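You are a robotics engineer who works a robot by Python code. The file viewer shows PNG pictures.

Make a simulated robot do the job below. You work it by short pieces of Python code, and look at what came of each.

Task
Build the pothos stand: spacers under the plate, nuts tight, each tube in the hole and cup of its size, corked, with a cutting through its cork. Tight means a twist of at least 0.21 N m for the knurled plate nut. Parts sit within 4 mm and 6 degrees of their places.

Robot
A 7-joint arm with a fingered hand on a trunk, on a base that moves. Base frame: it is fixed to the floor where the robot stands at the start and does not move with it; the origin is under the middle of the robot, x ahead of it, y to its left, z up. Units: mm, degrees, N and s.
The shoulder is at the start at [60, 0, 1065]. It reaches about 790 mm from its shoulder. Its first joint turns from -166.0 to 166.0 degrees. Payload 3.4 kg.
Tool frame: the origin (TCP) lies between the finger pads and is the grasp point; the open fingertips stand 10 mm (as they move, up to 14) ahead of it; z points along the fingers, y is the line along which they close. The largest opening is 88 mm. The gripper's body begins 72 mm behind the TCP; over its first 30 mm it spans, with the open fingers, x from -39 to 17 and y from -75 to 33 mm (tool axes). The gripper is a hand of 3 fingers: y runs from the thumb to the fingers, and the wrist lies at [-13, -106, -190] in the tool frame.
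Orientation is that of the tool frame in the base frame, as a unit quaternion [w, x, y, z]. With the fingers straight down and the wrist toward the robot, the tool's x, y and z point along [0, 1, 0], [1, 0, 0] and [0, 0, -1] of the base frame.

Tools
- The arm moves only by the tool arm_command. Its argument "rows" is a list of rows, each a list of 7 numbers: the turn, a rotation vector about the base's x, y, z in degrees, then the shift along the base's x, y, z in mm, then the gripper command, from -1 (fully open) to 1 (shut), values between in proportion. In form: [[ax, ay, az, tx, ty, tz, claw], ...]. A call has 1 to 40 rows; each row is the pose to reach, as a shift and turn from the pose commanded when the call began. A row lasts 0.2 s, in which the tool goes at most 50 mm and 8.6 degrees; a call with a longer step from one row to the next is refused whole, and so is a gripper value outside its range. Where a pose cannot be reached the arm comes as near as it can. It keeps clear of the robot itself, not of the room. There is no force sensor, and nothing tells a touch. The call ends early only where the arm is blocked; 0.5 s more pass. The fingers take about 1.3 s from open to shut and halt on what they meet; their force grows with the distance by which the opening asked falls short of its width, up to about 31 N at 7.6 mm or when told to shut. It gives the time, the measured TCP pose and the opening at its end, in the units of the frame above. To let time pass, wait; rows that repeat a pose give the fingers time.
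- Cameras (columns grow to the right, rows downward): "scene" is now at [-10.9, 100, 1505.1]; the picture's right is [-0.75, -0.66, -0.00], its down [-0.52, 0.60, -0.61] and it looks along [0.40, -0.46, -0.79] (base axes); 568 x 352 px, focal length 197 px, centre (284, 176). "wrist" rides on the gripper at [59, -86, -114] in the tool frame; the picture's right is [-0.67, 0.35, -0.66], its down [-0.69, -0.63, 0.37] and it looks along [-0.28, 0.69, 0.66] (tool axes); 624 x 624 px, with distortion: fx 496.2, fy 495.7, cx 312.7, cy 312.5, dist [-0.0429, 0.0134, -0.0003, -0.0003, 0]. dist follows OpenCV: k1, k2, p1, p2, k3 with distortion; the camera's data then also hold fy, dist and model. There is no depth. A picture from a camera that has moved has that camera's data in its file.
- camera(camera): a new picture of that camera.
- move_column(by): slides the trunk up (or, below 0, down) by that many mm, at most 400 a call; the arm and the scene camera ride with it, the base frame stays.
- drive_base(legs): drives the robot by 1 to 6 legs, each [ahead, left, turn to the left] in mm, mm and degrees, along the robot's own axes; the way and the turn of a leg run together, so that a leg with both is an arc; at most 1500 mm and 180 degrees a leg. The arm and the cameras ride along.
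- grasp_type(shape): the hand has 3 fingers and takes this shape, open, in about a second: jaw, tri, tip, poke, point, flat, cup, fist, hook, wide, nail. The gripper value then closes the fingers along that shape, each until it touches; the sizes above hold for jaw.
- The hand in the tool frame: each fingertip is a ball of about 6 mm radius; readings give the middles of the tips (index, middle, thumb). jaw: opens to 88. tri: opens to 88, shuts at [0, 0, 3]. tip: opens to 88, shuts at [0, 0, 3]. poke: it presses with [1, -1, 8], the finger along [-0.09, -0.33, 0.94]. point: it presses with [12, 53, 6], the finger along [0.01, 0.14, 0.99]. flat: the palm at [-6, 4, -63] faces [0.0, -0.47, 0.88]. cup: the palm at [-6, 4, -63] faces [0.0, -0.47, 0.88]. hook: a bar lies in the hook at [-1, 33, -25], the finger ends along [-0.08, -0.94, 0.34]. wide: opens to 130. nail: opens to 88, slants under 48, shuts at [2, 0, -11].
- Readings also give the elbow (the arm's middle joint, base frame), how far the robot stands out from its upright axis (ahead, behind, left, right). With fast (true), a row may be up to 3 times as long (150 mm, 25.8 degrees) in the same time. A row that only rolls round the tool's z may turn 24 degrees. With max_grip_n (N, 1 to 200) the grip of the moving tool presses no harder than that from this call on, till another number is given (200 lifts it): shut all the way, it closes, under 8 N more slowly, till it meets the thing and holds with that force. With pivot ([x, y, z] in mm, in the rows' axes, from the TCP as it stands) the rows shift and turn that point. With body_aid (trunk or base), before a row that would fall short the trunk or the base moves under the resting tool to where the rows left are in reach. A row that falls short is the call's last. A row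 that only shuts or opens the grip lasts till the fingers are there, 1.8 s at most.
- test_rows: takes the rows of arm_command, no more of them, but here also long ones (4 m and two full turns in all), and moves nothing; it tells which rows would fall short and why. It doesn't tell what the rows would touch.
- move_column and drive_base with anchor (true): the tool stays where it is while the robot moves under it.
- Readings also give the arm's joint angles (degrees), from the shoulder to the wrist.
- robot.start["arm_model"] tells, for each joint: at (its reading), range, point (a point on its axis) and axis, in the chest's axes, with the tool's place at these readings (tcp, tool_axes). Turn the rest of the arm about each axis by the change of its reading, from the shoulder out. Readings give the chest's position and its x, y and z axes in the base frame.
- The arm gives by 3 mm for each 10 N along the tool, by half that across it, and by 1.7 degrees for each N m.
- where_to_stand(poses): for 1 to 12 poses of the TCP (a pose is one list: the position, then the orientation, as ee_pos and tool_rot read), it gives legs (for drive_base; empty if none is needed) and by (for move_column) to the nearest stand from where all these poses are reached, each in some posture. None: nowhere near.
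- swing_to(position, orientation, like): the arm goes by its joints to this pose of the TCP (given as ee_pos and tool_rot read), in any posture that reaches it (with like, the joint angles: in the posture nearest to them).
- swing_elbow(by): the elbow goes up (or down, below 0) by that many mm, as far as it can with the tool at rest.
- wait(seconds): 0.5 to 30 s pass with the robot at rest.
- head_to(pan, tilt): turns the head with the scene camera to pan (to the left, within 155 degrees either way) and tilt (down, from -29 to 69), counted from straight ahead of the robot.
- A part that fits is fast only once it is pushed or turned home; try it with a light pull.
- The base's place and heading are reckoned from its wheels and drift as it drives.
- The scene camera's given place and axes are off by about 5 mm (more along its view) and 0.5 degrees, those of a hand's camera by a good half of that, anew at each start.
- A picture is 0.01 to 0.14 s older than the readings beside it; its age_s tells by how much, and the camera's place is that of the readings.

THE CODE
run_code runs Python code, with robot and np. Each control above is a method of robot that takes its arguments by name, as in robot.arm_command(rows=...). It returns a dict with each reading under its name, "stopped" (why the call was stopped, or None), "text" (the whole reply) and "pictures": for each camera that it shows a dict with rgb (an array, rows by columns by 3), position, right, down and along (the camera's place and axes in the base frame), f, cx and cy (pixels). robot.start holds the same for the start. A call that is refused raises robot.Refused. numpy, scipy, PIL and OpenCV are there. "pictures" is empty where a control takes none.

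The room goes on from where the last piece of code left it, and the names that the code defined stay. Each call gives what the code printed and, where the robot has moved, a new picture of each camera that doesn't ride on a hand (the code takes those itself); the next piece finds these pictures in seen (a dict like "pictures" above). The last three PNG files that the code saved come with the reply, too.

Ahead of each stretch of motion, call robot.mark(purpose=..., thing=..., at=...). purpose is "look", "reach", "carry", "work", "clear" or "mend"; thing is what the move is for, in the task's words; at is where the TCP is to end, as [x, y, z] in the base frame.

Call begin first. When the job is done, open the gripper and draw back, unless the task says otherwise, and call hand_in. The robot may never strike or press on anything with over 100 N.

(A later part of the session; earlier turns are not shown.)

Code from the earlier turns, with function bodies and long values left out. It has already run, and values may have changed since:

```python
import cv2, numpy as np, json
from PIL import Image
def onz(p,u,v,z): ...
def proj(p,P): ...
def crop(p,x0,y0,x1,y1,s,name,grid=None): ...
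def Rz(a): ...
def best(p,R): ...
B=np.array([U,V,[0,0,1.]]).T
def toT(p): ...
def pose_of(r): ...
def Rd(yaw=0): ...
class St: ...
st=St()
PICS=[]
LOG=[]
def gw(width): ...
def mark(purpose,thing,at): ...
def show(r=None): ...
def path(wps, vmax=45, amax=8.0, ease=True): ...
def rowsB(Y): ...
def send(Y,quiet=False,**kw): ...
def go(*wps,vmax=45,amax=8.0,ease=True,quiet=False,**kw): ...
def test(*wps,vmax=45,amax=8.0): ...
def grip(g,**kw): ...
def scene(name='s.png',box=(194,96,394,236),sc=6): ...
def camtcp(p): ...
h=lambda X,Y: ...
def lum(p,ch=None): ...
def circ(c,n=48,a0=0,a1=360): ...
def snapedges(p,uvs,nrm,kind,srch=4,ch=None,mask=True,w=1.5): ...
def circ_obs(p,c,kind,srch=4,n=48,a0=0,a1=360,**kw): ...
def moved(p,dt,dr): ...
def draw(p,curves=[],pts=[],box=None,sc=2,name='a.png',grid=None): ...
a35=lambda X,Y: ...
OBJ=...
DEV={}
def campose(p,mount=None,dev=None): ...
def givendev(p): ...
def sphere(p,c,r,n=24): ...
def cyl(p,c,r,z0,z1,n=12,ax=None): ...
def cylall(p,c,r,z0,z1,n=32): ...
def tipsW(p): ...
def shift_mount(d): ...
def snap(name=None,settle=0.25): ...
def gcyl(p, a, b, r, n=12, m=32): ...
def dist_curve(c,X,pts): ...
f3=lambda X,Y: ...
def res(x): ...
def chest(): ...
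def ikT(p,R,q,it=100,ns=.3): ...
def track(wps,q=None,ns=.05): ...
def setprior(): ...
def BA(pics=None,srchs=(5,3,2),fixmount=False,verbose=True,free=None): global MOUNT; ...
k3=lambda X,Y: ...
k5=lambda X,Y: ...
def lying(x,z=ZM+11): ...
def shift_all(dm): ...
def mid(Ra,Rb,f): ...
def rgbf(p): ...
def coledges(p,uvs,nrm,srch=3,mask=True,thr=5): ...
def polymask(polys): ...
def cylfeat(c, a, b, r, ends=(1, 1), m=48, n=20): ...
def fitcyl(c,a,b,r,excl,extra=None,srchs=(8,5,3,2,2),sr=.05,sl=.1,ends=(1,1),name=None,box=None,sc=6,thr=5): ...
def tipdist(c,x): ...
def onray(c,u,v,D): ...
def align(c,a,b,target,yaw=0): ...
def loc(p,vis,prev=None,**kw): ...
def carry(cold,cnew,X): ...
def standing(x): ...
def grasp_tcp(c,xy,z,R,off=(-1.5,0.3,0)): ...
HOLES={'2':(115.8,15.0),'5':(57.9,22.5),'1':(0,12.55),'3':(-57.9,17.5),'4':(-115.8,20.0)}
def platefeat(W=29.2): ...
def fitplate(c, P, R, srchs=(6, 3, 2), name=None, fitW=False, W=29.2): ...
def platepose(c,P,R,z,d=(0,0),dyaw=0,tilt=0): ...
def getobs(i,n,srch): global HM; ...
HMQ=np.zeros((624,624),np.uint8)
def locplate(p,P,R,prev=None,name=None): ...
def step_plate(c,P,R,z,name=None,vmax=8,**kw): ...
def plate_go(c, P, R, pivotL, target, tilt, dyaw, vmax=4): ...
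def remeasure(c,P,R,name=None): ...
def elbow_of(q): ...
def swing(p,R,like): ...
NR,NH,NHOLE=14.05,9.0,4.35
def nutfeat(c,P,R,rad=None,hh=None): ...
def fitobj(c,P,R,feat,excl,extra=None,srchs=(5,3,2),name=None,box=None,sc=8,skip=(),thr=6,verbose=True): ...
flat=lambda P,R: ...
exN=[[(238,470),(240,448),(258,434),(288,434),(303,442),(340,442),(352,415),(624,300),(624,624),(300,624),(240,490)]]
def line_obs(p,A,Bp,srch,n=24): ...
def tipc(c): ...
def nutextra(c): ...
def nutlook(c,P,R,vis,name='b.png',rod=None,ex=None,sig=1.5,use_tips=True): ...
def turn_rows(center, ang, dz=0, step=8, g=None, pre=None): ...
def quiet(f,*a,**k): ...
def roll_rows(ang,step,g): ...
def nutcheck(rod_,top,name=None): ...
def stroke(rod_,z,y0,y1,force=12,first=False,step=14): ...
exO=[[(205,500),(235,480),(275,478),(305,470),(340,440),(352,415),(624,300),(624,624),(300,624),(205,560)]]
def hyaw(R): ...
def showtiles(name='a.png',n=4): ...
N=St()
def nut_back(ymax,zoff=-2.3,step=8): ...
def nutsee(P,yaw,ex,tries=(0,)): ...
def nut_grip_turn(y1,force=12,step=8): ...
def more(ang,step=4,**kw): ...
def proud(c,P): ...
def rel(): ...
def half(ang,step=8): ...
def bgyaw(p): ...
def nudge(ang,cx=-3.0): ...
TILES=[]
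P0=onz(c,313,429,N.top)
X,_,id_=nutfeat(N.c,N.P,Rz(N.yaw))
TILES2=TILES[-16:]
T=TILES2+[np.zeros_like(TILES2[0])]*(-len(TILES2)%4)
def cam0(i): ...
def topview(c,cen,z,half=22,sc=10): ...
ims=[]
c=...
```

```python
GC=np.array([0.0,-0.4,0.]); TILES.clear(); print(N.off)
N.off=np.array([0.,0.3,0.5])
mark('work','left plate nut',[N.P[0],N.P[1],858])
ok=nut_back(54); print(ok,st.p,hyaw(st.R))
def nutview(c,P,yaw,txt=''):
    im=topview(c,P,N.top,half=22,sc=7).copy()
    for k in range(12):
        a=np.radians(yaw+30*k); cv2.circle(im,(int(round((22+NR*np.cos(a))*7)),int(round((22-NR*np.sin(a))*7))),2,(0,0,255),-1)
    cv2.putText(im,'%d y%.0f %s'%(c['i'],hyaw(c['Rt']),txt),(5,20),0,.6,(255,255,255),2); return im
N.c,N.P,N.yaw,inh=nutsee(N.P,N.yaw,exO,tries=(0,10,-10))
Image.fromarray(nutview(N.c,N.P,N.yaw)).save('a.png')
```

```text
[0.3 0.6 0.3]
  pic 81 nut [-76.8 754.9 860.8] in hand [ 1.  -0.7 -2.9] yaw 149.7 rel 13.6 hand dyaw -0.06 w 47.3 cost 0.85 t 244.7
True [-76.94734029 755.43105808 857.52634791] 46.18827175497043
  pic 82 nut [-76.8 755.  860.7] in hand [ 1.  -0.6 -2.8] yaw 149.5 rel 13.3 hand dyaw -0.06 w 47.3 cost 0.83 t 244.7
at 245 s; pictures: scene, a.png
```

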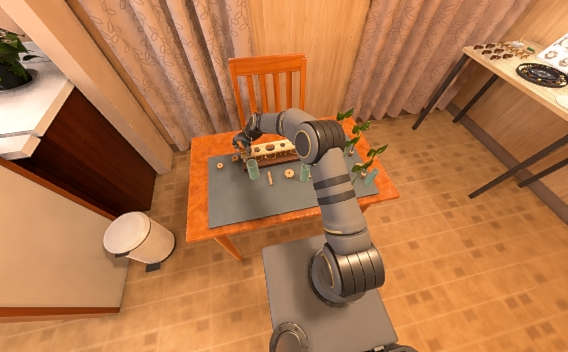

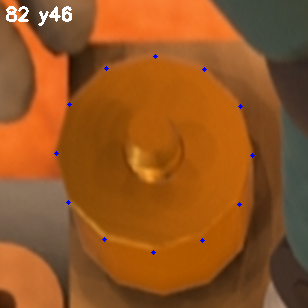

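```python
VIEWS=[nutview(N.c,N.P,N.yaw)]
def step_turn(ang,step=6):
    y_=N.yaw; cen=N.cen
    send(turn_rows(cen,ang,dz=ang/360*1.25,step=step),quiet=True)
    N.c,N.P,ny,inh=quiet(nutsee,N.P,N.yaw+ang*.6,exN,tries=(0,10,20)); d=(ny-y_-ang*.6+15)%30-15+ang*.6; N.yaw=ny; N.top+=d/360*1.25
    tp=np.array(st.r['fingertips']); g=givendev(PICS[-1]); gt=st.R.T@g[:3]
    print('pic',N.c['i'],'hand',ang,'nut %.1f'%d,'P',N.P.round(1),'inh',inh.round(1),'dev tool',gt.round(1),'dyaw %.2f'%g[5],'cost %.2f'%fitobj.cost,tp.tolist())
    VIEWS.append(nutview(N.c,N.P,N.yaw,'%.0f'%d)); return d,inh,tp
def showviews(n=4,name='a.png'):
    T=VIEWS+[np.zeros_like(VIEWS[0])]*(-len(VIEWS)%n); Image.fromarray(np.vstack([np.hstack(T[k:k+n]) for k in range(0,len(T),n)])).save(name)
N.cen=st.p+st.R@np.array([0.7,-0.6,0])
r=grip(1,max_grip_n=14,quiet=True); print(r['grip_width'],r['fingertips'])
if 15.5<r['grip_width']<24:
    for k in range(6):
        d,inh,tp=step_turn(-15)
        if d>-8 or not(-2.6<inh[0]<2.6) or tp[:2,1].min()<11.5: break
showviews()
```

```text
21.7 [[4.8, 15.0, 2.7], [-8.4, 14.1, 3.3], [-1.1, -19.9, 2.1]]
pic 83 hand -15 nut 0.0 P [-76.2 755.3 860.3] inh [-1.4 -1.1 -2.9] dev tool [ 0.8  0.7 -0.5] dyaw 0.30 cost 0.87 [[4.6, 14.6, 2.8], [-10.0, 15.4, 3.7], [-0.4, -18.6, 1.9]]
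at 248 s; pictures: scene, a.png
```

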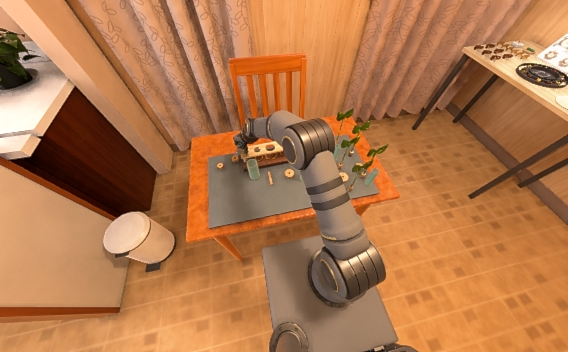

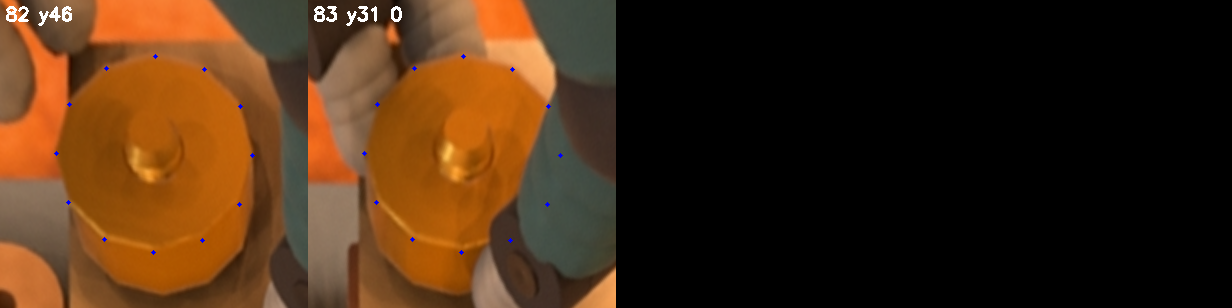

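```python
_tr=turn_rows
def step_turn(ang,step=6,**kw):
    y_=N.yaw; cen=N.cen
    send(turn_rows(cen,ang,dz=0,step=step),quiet=True,**kw)
    N.c,N.P,ny,inh=quiet(nutsee,N.P,N.yaw+ang*.5,exN,tries=(0,10,20)); d=(ny-y_-ang*.5+15)%30-15+ang*.5; N.yaw=ny; N.top+=d/360*1.25
    tp=np.array(st.r['fingertips']); g=givendev(PICS[-1]); gt=st.R.T@g[:3]
    print('pic',N.c['i'],'hand',ang,'nut %.1f'%d,'P',N.P.round(1),'inh',inh.round(1),'dev tool',gt.round(1),'dyaw %.2f %.2f'%(g[5],hyaw(PICS[-1]['tR'])-hyaw(st.R)),'cost %.2f'%fitobj.cost,tp.tolist())
    VIEWS.append(nutview(N.c,N.P,N.yaw,'%.0f'%d)); return d,inh,tp
d,inh,tp=step_turn(-10,step=4,max_grip_n=200)
showviews()
```

```text
pic 84 hand -10 nut 0.3 P [-76.3 755.3 860.3] inh [-1.7 -0.4 -3.1] dev tool [ 1.8  0.  -0.2] dyaw 0.21 0.26 cost 1.16 [[6.5, 12.0, 3.6], [-10.2, 14.2, 3.3], [-1.9, -16.4, 1.5]]
at 249 s; pictures: scene, a.png
```

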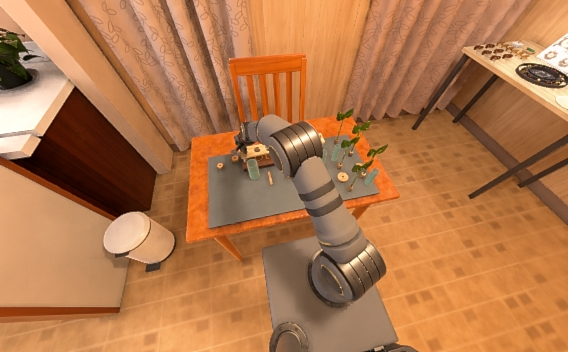

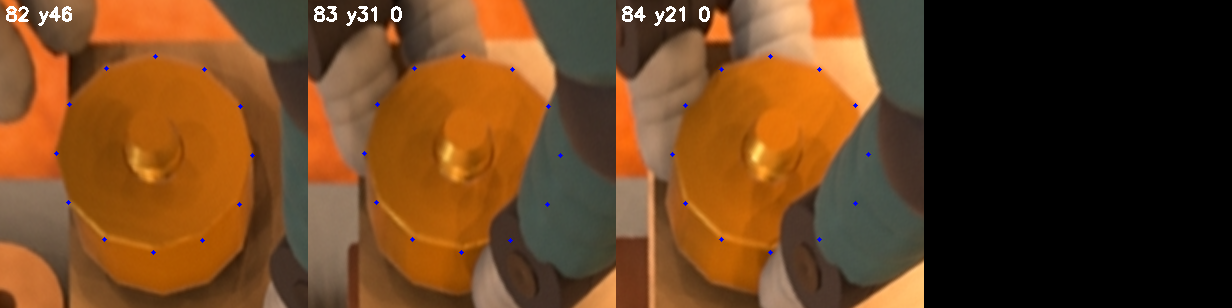

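```python
N.cen=st.p+st.R@np.array([-0.5,-0.4,0])
d,inh,tp=step_turn(-14,step=7)
print(st.r['text']); showviews()
```

```text
pic 85 hand -14 nut -3.1 P [-76.1 755.5 860.3] inh [-2.6 -0.1 -2.9] dev tool [ 3.2  0.6 -0.2] dyaw 0.84 0.85 cost 1.20 [[8.1, 12.5, 3.8], [-9.3, 15.5, 2.5], [-4.7, -15.7, 1.7]]
clock: 250.0
ee_pos: [727.1, -217.1, 857.4]
tool_rot: [0.001, 0.791, 0.612, 0.003]
grip_width: 14.8
shape: jaw
fingertips: [[8.1, 12.5, 3.8], [-9.3, 15.5, 2.5], [-4.7, -15.7, 1.7]]
joint angles: [-37.1, 48.9, -21.5, 82.6, 19.6, 15.2, 1.6]
elbow: [361.5, -155.8, 1210.4]
joints allow a turn about the tool's z of: [70.0, -80.0]
trunk travel left (down, up): [-538.0, 52.0]
robot x, y, heading: [90.8, -167.6, -23.4]
stands out: [653.0, 269.0, 277.0, 277.0]
chest position: [91.1, -166.2, 1064.4]
chest axes: [[0.9168, -0.3994, 0.0001], [0.3994, 0.9168, -0.0017], [0.0006, 0.0015, 1.0]]
head pan, tilt: [-12.0, 55.9]
at 250 s; pictures: scene, a.png
```

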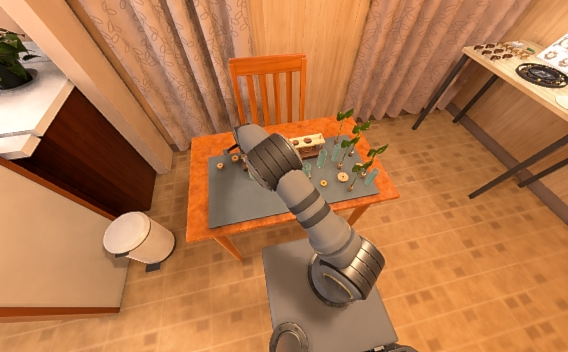

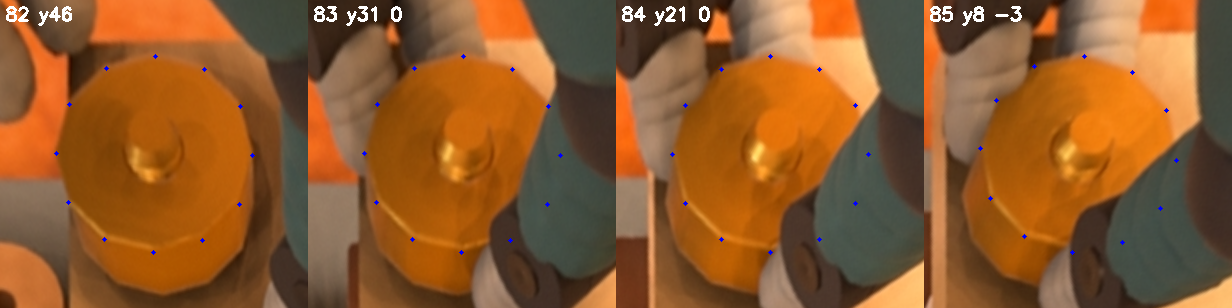

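```python
mark('clear','left plate nut',st.p+[0,0,40])
grip(gw(50),quiet=True)
p=snap(); c=cam0(p['i']); PL_=onz(c,*proj(c,N.P)[0],860.3)
N.c,N.P,N.yaw,inh=nutsee(N.P,N.yaw,exO,tries=(0,10,-10)); LEFT=dict(P=N.P.copy(),yaw=N.yaw,pic=N.c['i'])
wps=[(st.p+[0,0,28],st.R,gw(54)),((0,700,915),Rd(0),gw(56)),((170,590,905),Rd(-20)),((232,566,870),Rd(-25)),((235,566,818),Rd(-25))]
print(track(wps)[::3].round(0)); test(*wps)
```

```text
pic 86 given dev [-0.09  1.36 -0.37  0.21  0.16  0.4 ]
  pic 87 nut [-76.2 755.6 860. ] in hand [-0.1 -0.3 -2.9] yaw 146.9 rel 19.5 hand dyaw 0.40 w 49.5 cost 0.69 t 251.5
[[-39.  47. -24.  83.  19.  18.   3.   0.]
 [-44.  27. -34. 109.  16.  12.   5.   0.]
 [-55.  16. -54. 131.  10.   5.  10.   0.]
 [-13.  12. -29. 139.   1.  -6.   9.   0.]]
every row is in reach
fingertips at the last pose, as now bent (base frame): [[457.0, -454.0, 815.0], [447.0, -464.0, 814.0], [410.0, -411.0, 816.0]]
at 252 s; pictures: scene
```

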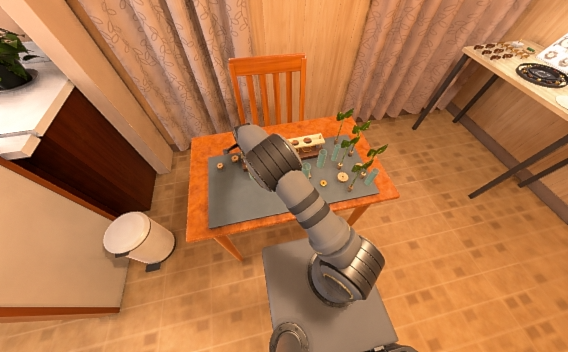

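```python
mark('reach','second plate nut',(235,566,774))
go(*wps)
p=snap('w.png'); p['mask']=HMQ; p['sig']=1.5
c=cam0(p['i'])
draw(c,[circ(OBJ[n][0]) for n in ['n2','t4','t3','cD','cC']],name='a.png');
```

```text
t 254.4 p [234.  566.2 817. ] dp [-1.   0.2 -1. ] dR [ 0.16 -0.17  0.14] w 59.3 q [ -7.  26. -23. 138.  -7. -18.  20.] stop None
pic 88 given dev [ 0.5  -0.5   0.26  0.18 -0.19  0.27]
at 254 s; pictures: scene, w.png, a.png
```

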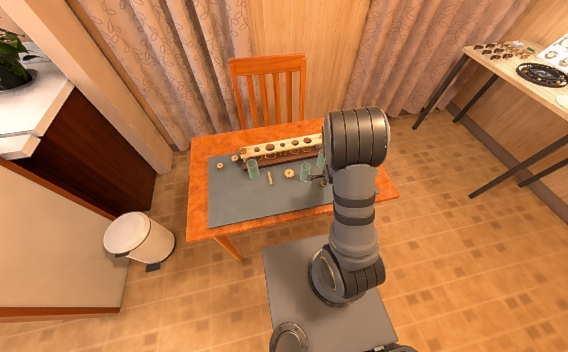

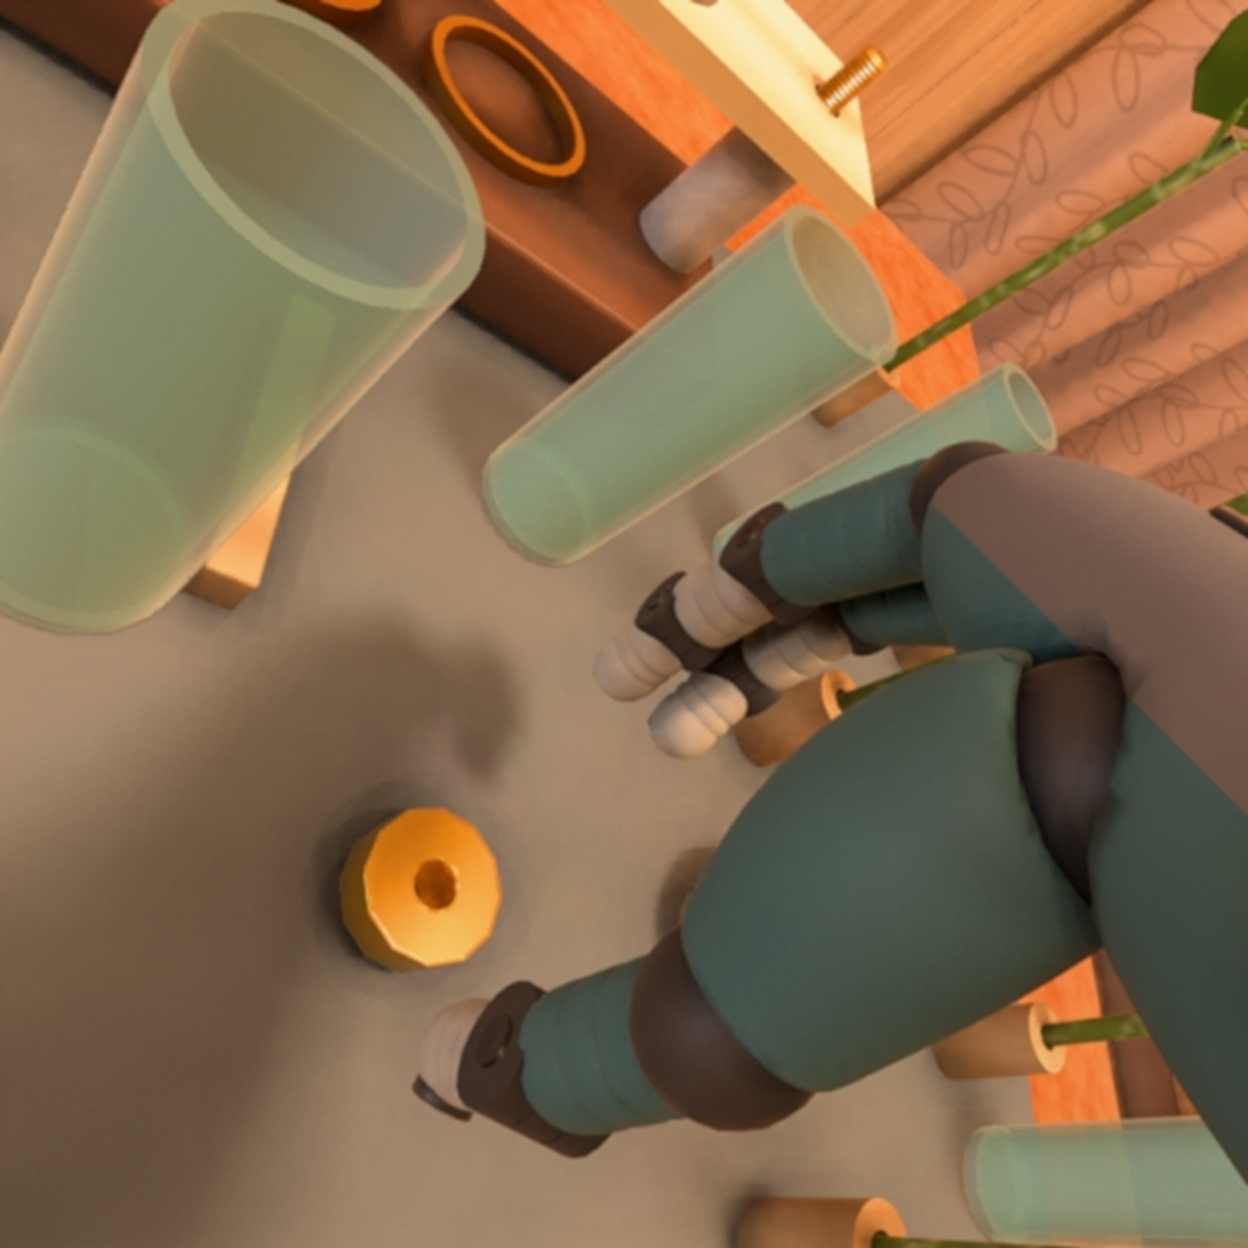

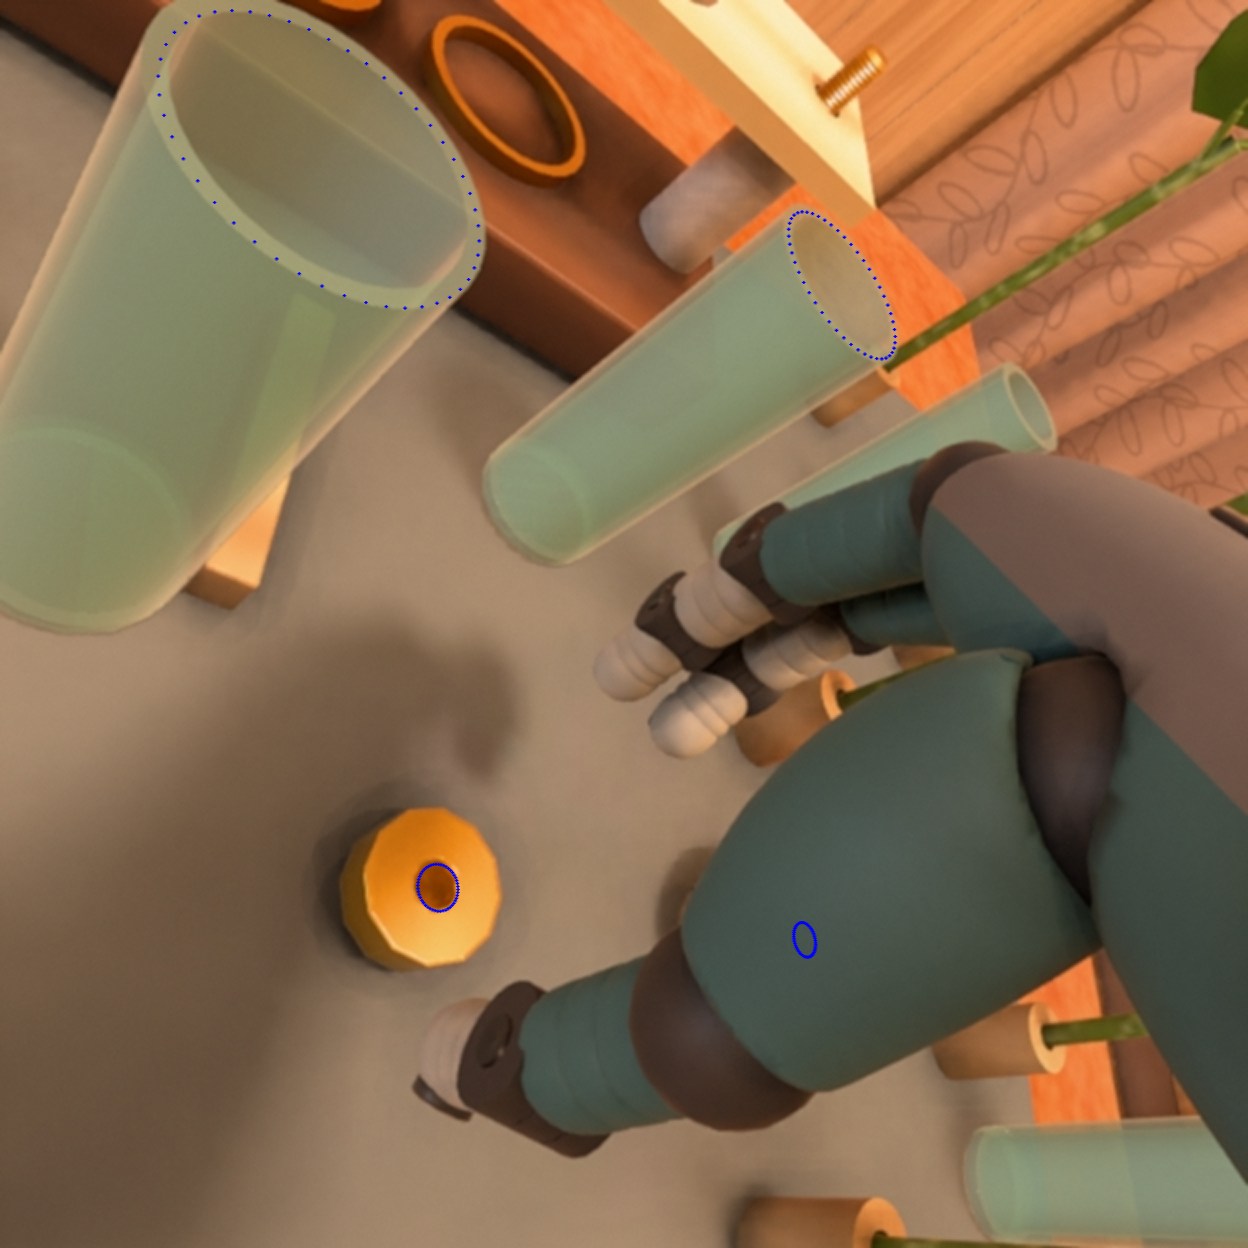

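```python
c=loc(p,['t4','t3','n2'],srchs=(5,3,2))
Pn,Rn=None,None; best=None
for y0 in (0,10,20):
    P_,R_=fitobj(c,np.array([235.6,566.6,775.2]),Rz(y0),nutfeat,exO,extra=lambda P_,R_:np.r_[np.degrees(R_[:2,2])/.2,(P_[2]-775.2)/.2],srchs=(5,3,2))
    if best is None or fitobj.cost<best[0]: best=(fitobj.cost,P_,R_)
_,Pn,Rn=best; nyaw=np.degrees(np.arctan2(Rn[1,0],Rn[0,0])); print(Pn,nyaw)
OBJ0={k:[list(v[0])]+list(v[1:]) for k,v in OBJ.items()}
print('cup4',onz(c,254,50,795.4),'rod at plate',onz(c,416,48.5,848.3),'rod top',onz(c,437.5,29,864))
crop(p,190,0,470,150,4,'a.png',grid=20)
```

```text
dev 88 [ 0.44 -0.45 -0.51  0.21 -0.3   0.26] given [ 0.5  -0.5   0.26  0.18 -0.19  0.27]
t3 [256.5 668.7 857.2  15.7]  [(88, 46, 0.55)]
t4 [163.8 613.1 857.3  18.2]  [(88, 35, 0.63)]
n2 [235.6 566.6 775.2   4.1]  [(88, 16, 0.54)]
P [235.67 566.73 775.16] yaw 2.2 tilt [-0.   0.1] sd [0.1 0.1 0.2 0.2 0.2 1. ] [(0, 18, 0.14), (1, 12, 0.15), (2, 20, 0.25), (3, 18, 0.28)]
P [235.68 566.73 775.16] yaw 2.3 tilt [-0.   0.1] sd [0.1 0.1 0.2 0.2 0.2 1. ] [(0, 18, 0.1), (1, 13, 0.24), (2, 20, 0.21), (3, 18, 0.28)]
P [235.56 566.68 775.32] yaw 27.9 tilt [-0.1  0. ] sd [0.1 0.1 0.2 0.2 0.2 0.9] [(0, 18, 0.15), (1, 14, 0.19), (2, 20, 0.2), (3, 18, 0.23)]
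[235.6698237  566.73468315 775.16250905] 2.2431233909894863
cup4 [213.7102193  755.03366267 795.4       ] rod at plate [275.83761773 762.75982532 848.3       ] rod top [271.31721728 754.64793086 864.        ]
at 254 s; pictures: a.png
```

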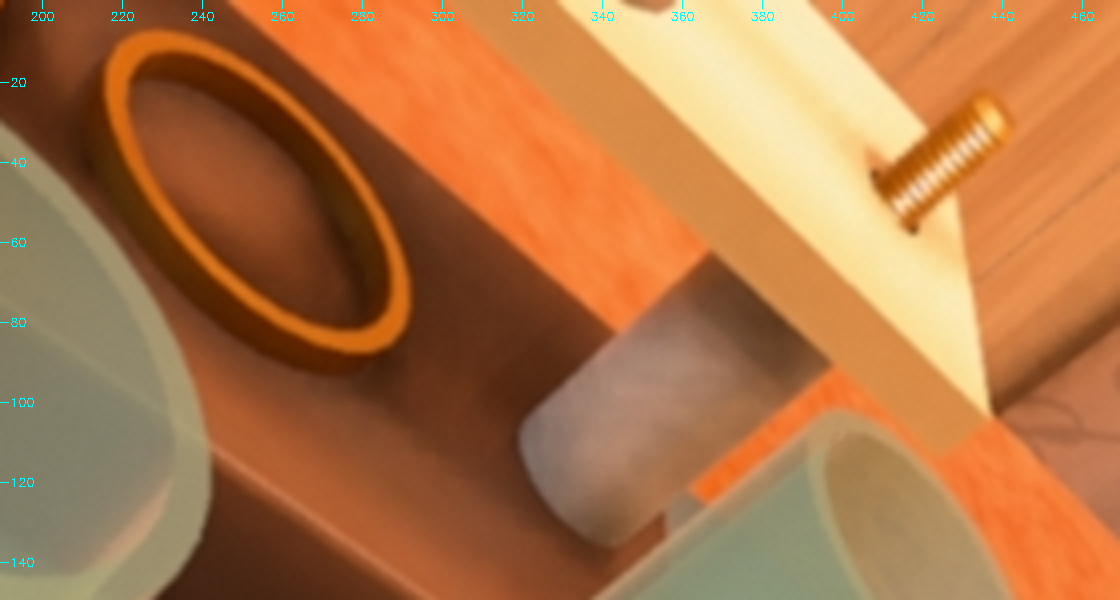

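```python
GC=np.array([-0.7,-0.4,0]); Rg=Rd(-15)
tg=grasp_tcp(c,(235.6,566.7),773.3,Rg,off=GC); print(tg)
mark('reach','second plate nut',tg)
go((tg+[0,0,18],Rg,gw(52)),(tg,Rg,gw(48)),vmax=18)
N.top=775.2; TILES.clear()
N.c,N.P,N.yaw,inh=nutsee(np.array([235.6,566.7,775.2]),0,exO,tries=(0,))
if np.linalg.norm(inh[:2]-GC[:2])<1.5:
    r=grip(1,max_grip_n=12); print(r['fingertips'])
    if 15.5<r['grip_width']<24:
        mark('carry','second plate nut',(272.8,755,880))
        go((st.p+[0,0,40],Rg),((238,585,900),Rd(-12)),((255,700,905),Rd(0)),((272.8,755,889),Rd(10)),vmax=40)
        p=snap('w.png'); print(st.r['fingertips'])
```

```text
[234.58856599 567.71327906 773.80636499]
t 255.7 p [235.5 568.5 774. ] dp [0.9 0.8 0.2] dR [ 0.09 -0.08  0.2 ] w 47.7 q [  4.  36. -16. 134. -20. -27.  21.] stop None
  pic 89 nut [235.2 566.6 775.2] in hand [ 0.1 -2.1 -0.9] yaw 2.4 rel 17.3 hand dyaw 0.18 w 47.7 cost 0.62 t 255.7
at 256 s; pictures: scene
```

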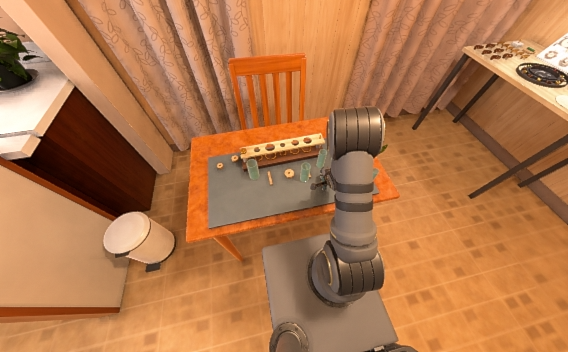

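```python
d=st.R@np.array([0.5,-1.4,0.8])
r=send(np.array([[0,0,0,*d,gw(40)],[0,0,0,*d,1]]),max_grip_n=12); print(r['fingertips'])
if 15.5<r['grip_width']<24:
    mark('carry','second plate nut',(272.8,755,880))
    go((st.p+[0,0,40],Rg),((238,585,900),Rd(-12)),((255,700,905),Rd(0)),((272.8,755,889),Rd(10)),vmax=40)
    p=snap('w.png'); print(st.r['fingertips'])
```

```text
t 257.7 p [235.2 567.4 774.5] dp [1.4 0.9 1.5] dR [ 0.09 -0.08  0.2 ] w 18.6 q [  4.  36. -16. 134. -20. -28.  21.] stop None
[[5.1, 14.0, 4.3], [-10.2, 14.6, 3.2], [-0.5, -17.6, 3.7]]
t 260.6 p [273.3 754.7 887.5] dp [ 0.5 -0.3 -1.5] dR [ 0.06  0.1  -0.08] w 18.2 q [ 60.  65.  64.  80. -58.  35.  -3.] stop None
pic 90 given dev [-0.56  1.36  0.1   0.18  0.4  -0.07]
[[5.7, 14.0, 3.7], [-8.9, 14.5, 3.0], [0.1, -17.8, 2.1]]
at 261 s; pictures: scene, w.png
```

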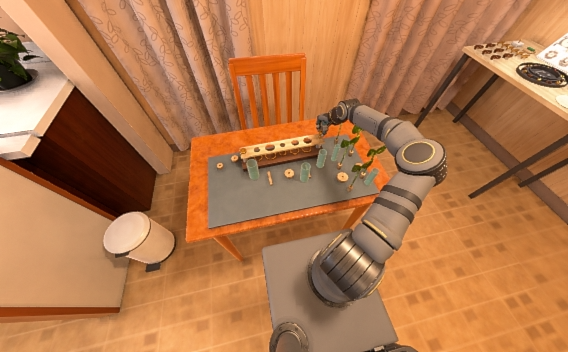

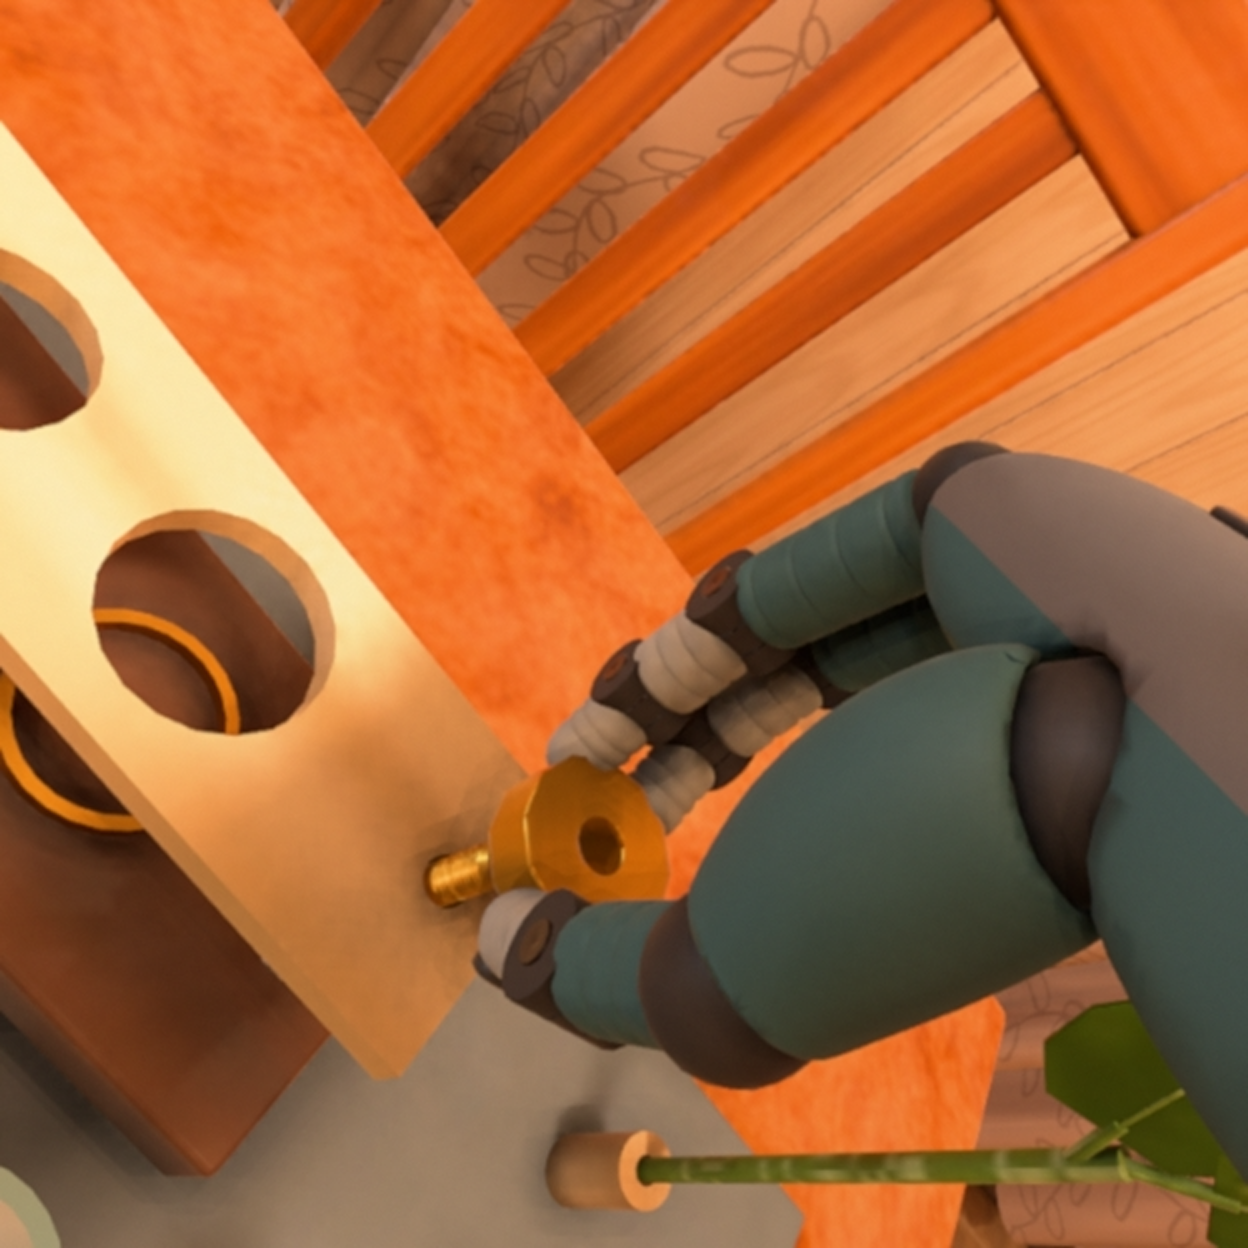

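```python
print(B.T@np.array(st.r['elbow']))
c=cam0(p['i']); DEV[p['i']]=np.r_[c['t']-p['cp'],givendev(p)[3:]/2]
PPl,RPl=fitplate(c,np.array([98.2,755.3,848.3]),Rz(180),srchs=(8,5,3,2),W=28.9,name='a.png')
P0=onz(c,301,422.5,c['t'][2]+1)
best=None
for y0 in (0,10,20):
    P_,R_=fitobj(c,P0,Rz(y0+27),nutfeat,exN,extra=nutextra(c),srchs=(7,5,3,2))
    if best is None or fitobj.cost<best[0]: best=(fitobj.cost,P_,R_)
Pn,Rn=fitobj(c,best[1],best[2],nutfeat,exN,extra=nutextra(c),srchs=(3,2),name='b.png',box=(200,350,360,490))
print('in hand',c['Rt'].T@(Pn-c['t']))
```

```text
[ 316.4216627   351.66377604 1158.3       ]
P [ 98.26 759.33 842.93] yaw 177.48 z-axis [-3.92 -0.99] W 28.9 ends [-75.8 767.  831.1] [272.3 751.7 854.7]
  sd [0.07 0.24 0.35 0.33 0.19 0.15 0.  ] [(3, 16, 0.47), (4, 25, 0.54), (5, 9, 0.84), (6, 33, 0.07)]
P [274.54 754.91 890.31] yaw 32.3 tilt [1.4 2.5] sd [0.2 0.3 0.4 0.5 0.6 1.6] [(0, 11, 0.37), (1, 6, 1.2), (2, 20, 0.25), (3, 9, 0.21)]
P [274.53 754.9  890.33] yaw 32.8 tilt [1.3 2.5] sd [0.2 0.3 0.4 0.5 0.6 1.5] [(0, 11, 0.36), (1, 6, 1.17), (2, 20, 0.23), (3, 9, 0.22)]
P [274.57 754.94 890.31] yaw 31.1 tilt [0.9 2.4] sd [0.2 0.3 0.4 0.5 0.6 1.6] [(0, 12, 0.35), (1, 6, 1.12), (2, 20, 0.17), (3, 9, 0.27)]
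P [274.53 754.9  890.33] yaw 32.8 tilt [1.3 2.4] sd [0.2 0.3 0.4 0.5 0.6 1.6] [(0, 11, 0.38), (1, 6, 1.17), (2, 20, 0.23), (3, 9, 0.21)]
in hand [-1.61099767 -0.82126147 -1.89784083]
at 261 s; pictures: a.png, b.png
```

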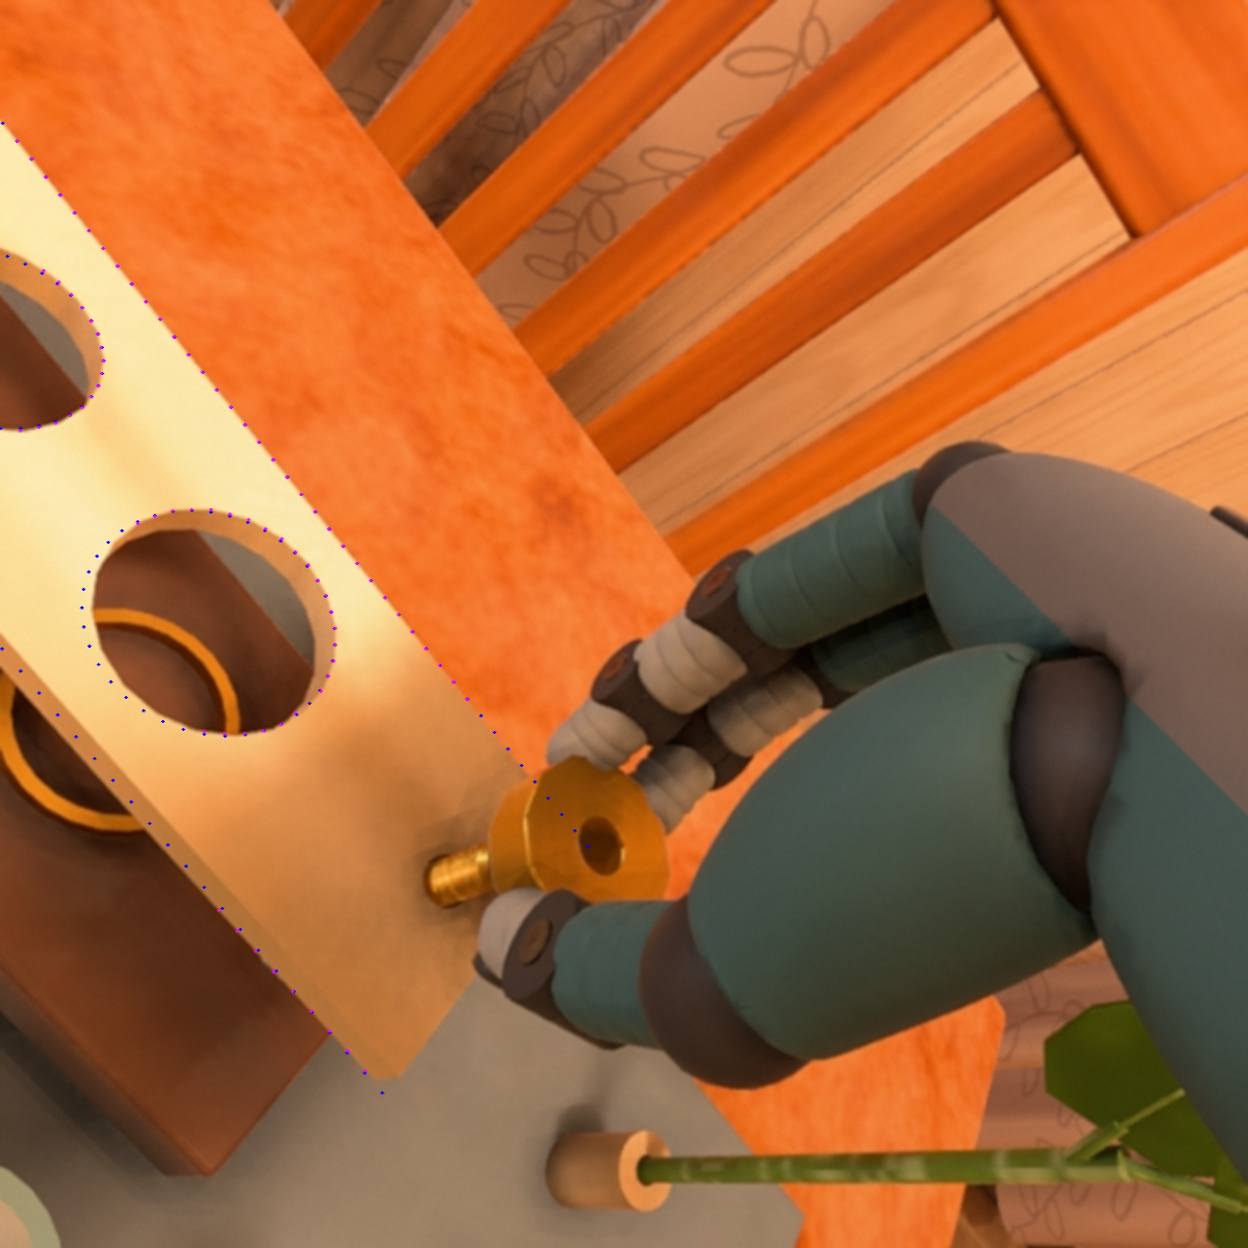

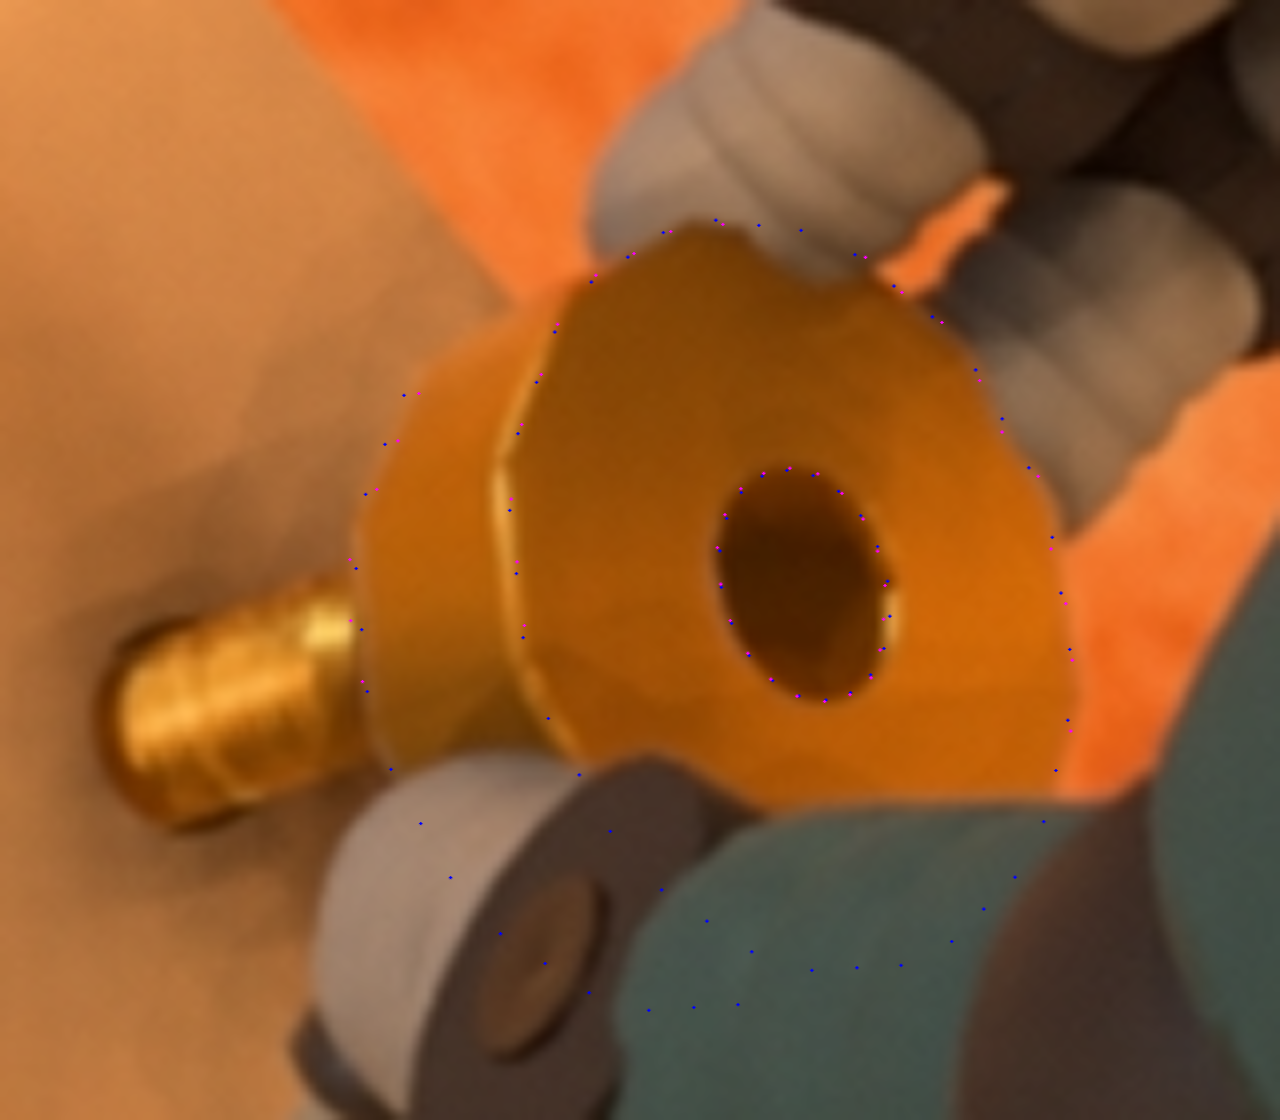

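```python
print(HOLES)
HX={2:-115.8,5:-57.9,1:0.,3:57.9,4:115.8}; HR={1:12.55,2:15.0,3:17.5,4:20.0,5:22.5}; PW=28.9; PLN=190.
S=type(N)() if not isinstance(N,dict) else None
S.skip=set(); S.rods=[1]
def standfeat(c,P,R):
    X=[];T=[];id_=[]; o=(c['position']-P)@R
    for k,x in HX.items():
        if k in S.skip: continue
        a=np.linspace(0,2*np.pi,40,endpoint=False); X+=list(np.c_[x+HR[k]*np.cos(a),HR[k]*np.sin(a),0*a]); T+=list(np.c_[-np.sin(a),np.cos(a),0*a]); id_+=[k]*40
    t=np.linspace(-186,186,63)
    for k,sg in ((6,1),(7,-1)):
        X+=list(np.c_[t,sg*PW+0*t,0*t]); T+=[[1.,0,0]]*len(t); id_+=[k]*len(t)
    if o[1]<-PW-15: X+=list(np.c_[t,-PW+0*t,-8+0*t]); T+=[[1.,0,0]]*len(t); id_+=[8]*len(t)
    t=np.linspace(-26,26,14)
    for k,sg in ((9,1),(10,-1)):
        X+=list(np.c_[sg*PLN+0*t,t,0*t]); T+=[[0,1.,0]]*len(t); id_+=[k]*len(t)
    for sg in S.rods:
        for L in gcyl({'position':o},[sg*174.65,0,2],[sg*174.65,0,11],3.85,n=8)[:2]: X+=list(L); T+=[[0,0,1.]]*8; id_+=[11]*8
    X,T,id_=np.array(X),np.array(T,float),np.array(id_)
    Xw=P+X@R.T; vis=(Xw-c['position'])@c['along']>40; q=proj(c,Xw); d=(Xw-c['position']); ang=(d@c['along'])/np.linalg.norm(d,axis=1)
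    vis&=(q.min(1)>0)&(q.max(1)<623)&(ang>.7)
    return X[vis],T[vis],id_[vis]
def hullmask(pts,pad=4):
    h_=cv2.convexHull(np.array(pts,np.float32)).reshape(-1,2); cc=h_.mean(0); d=h_-cc
    return [tuple(x) for x in (h_+pad*d/np.linalg.norm(d,axis=1)[:,None])]
HANDP=[(268,372),(290,345),(300,322),(340,290),(355,272),(445,232),(470,215),(624,250),(624,624),(440,545),(370,548),(300,528),(232,490),(236,455),(255,440),(275,440)]
def fitstand(c,P,R,ex,srchs=(5,3,2),name=None,sz=.8,st_=.2,box=(0,0,624,624),sc=2,skip=()):
    return fitobj(c,P,R,standfeat,ex,extra=lambda P_,R_:np.r_[np.degrees(R_[:2,2])/st_,(P_[2]-848.3)/sz],srchs=srchs,name=name,box=box,sc=sc,skip=skip)
h4=onz(c,107.5,311,848.3); rr=onz(c,226,438,848.3); print(h4,rr)
P0=np.array([h4[0]-115.8,h4[1],848.3])
exs=[HANDP,hullmask(proj(c,np.vstack([circ([*Pn,14.2]),circ([*(Pn-[0,0,9]),14.2])])))]
S.P,S.R=fitstand(c,P0,np.eye(3),exs,name='a.png'); print('rod',S.P+S.R@[174.65,0,15.7],'left',S.P+S.R@[-174.65,0,0])
draw(c,[S.P+standfeat(c,S.P,S.R)[0]@S.R.T,circ([*(S.P+S.R@[174.65,0,0]),4.1])],box=(150,380,290,560),sc=7,name='b.png');
```

```text
{'2': (115.8, 15.0), '5': (57.9, 22.5), '1': (0, 12.55), '3': (-57.9, 17.5), '4': (-115.8, 20.0)}
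[213.84146462 755.0164519  848.3       ] [272.94925029 758.64173354 848.3       ]
P [ 98.09 756.02 847.77] yaw 0.4 tilt [-0.  -0.2] sd [0.  0.2 0.3 0.1 0.1 0.1] [(3, 17, 0.24), (4, 38, 0.34), (6, 24, 0.1), (7, 11, 0.15), (8, 14, 0.17), (9, 5, 0.84), (11, 10, 0.21)]
rod [272.72585674 757.23744721 863.53520466] left [-76.55991536 754.76573548 847.71369874]
at 261 s; pictures: a.png, b.png
```

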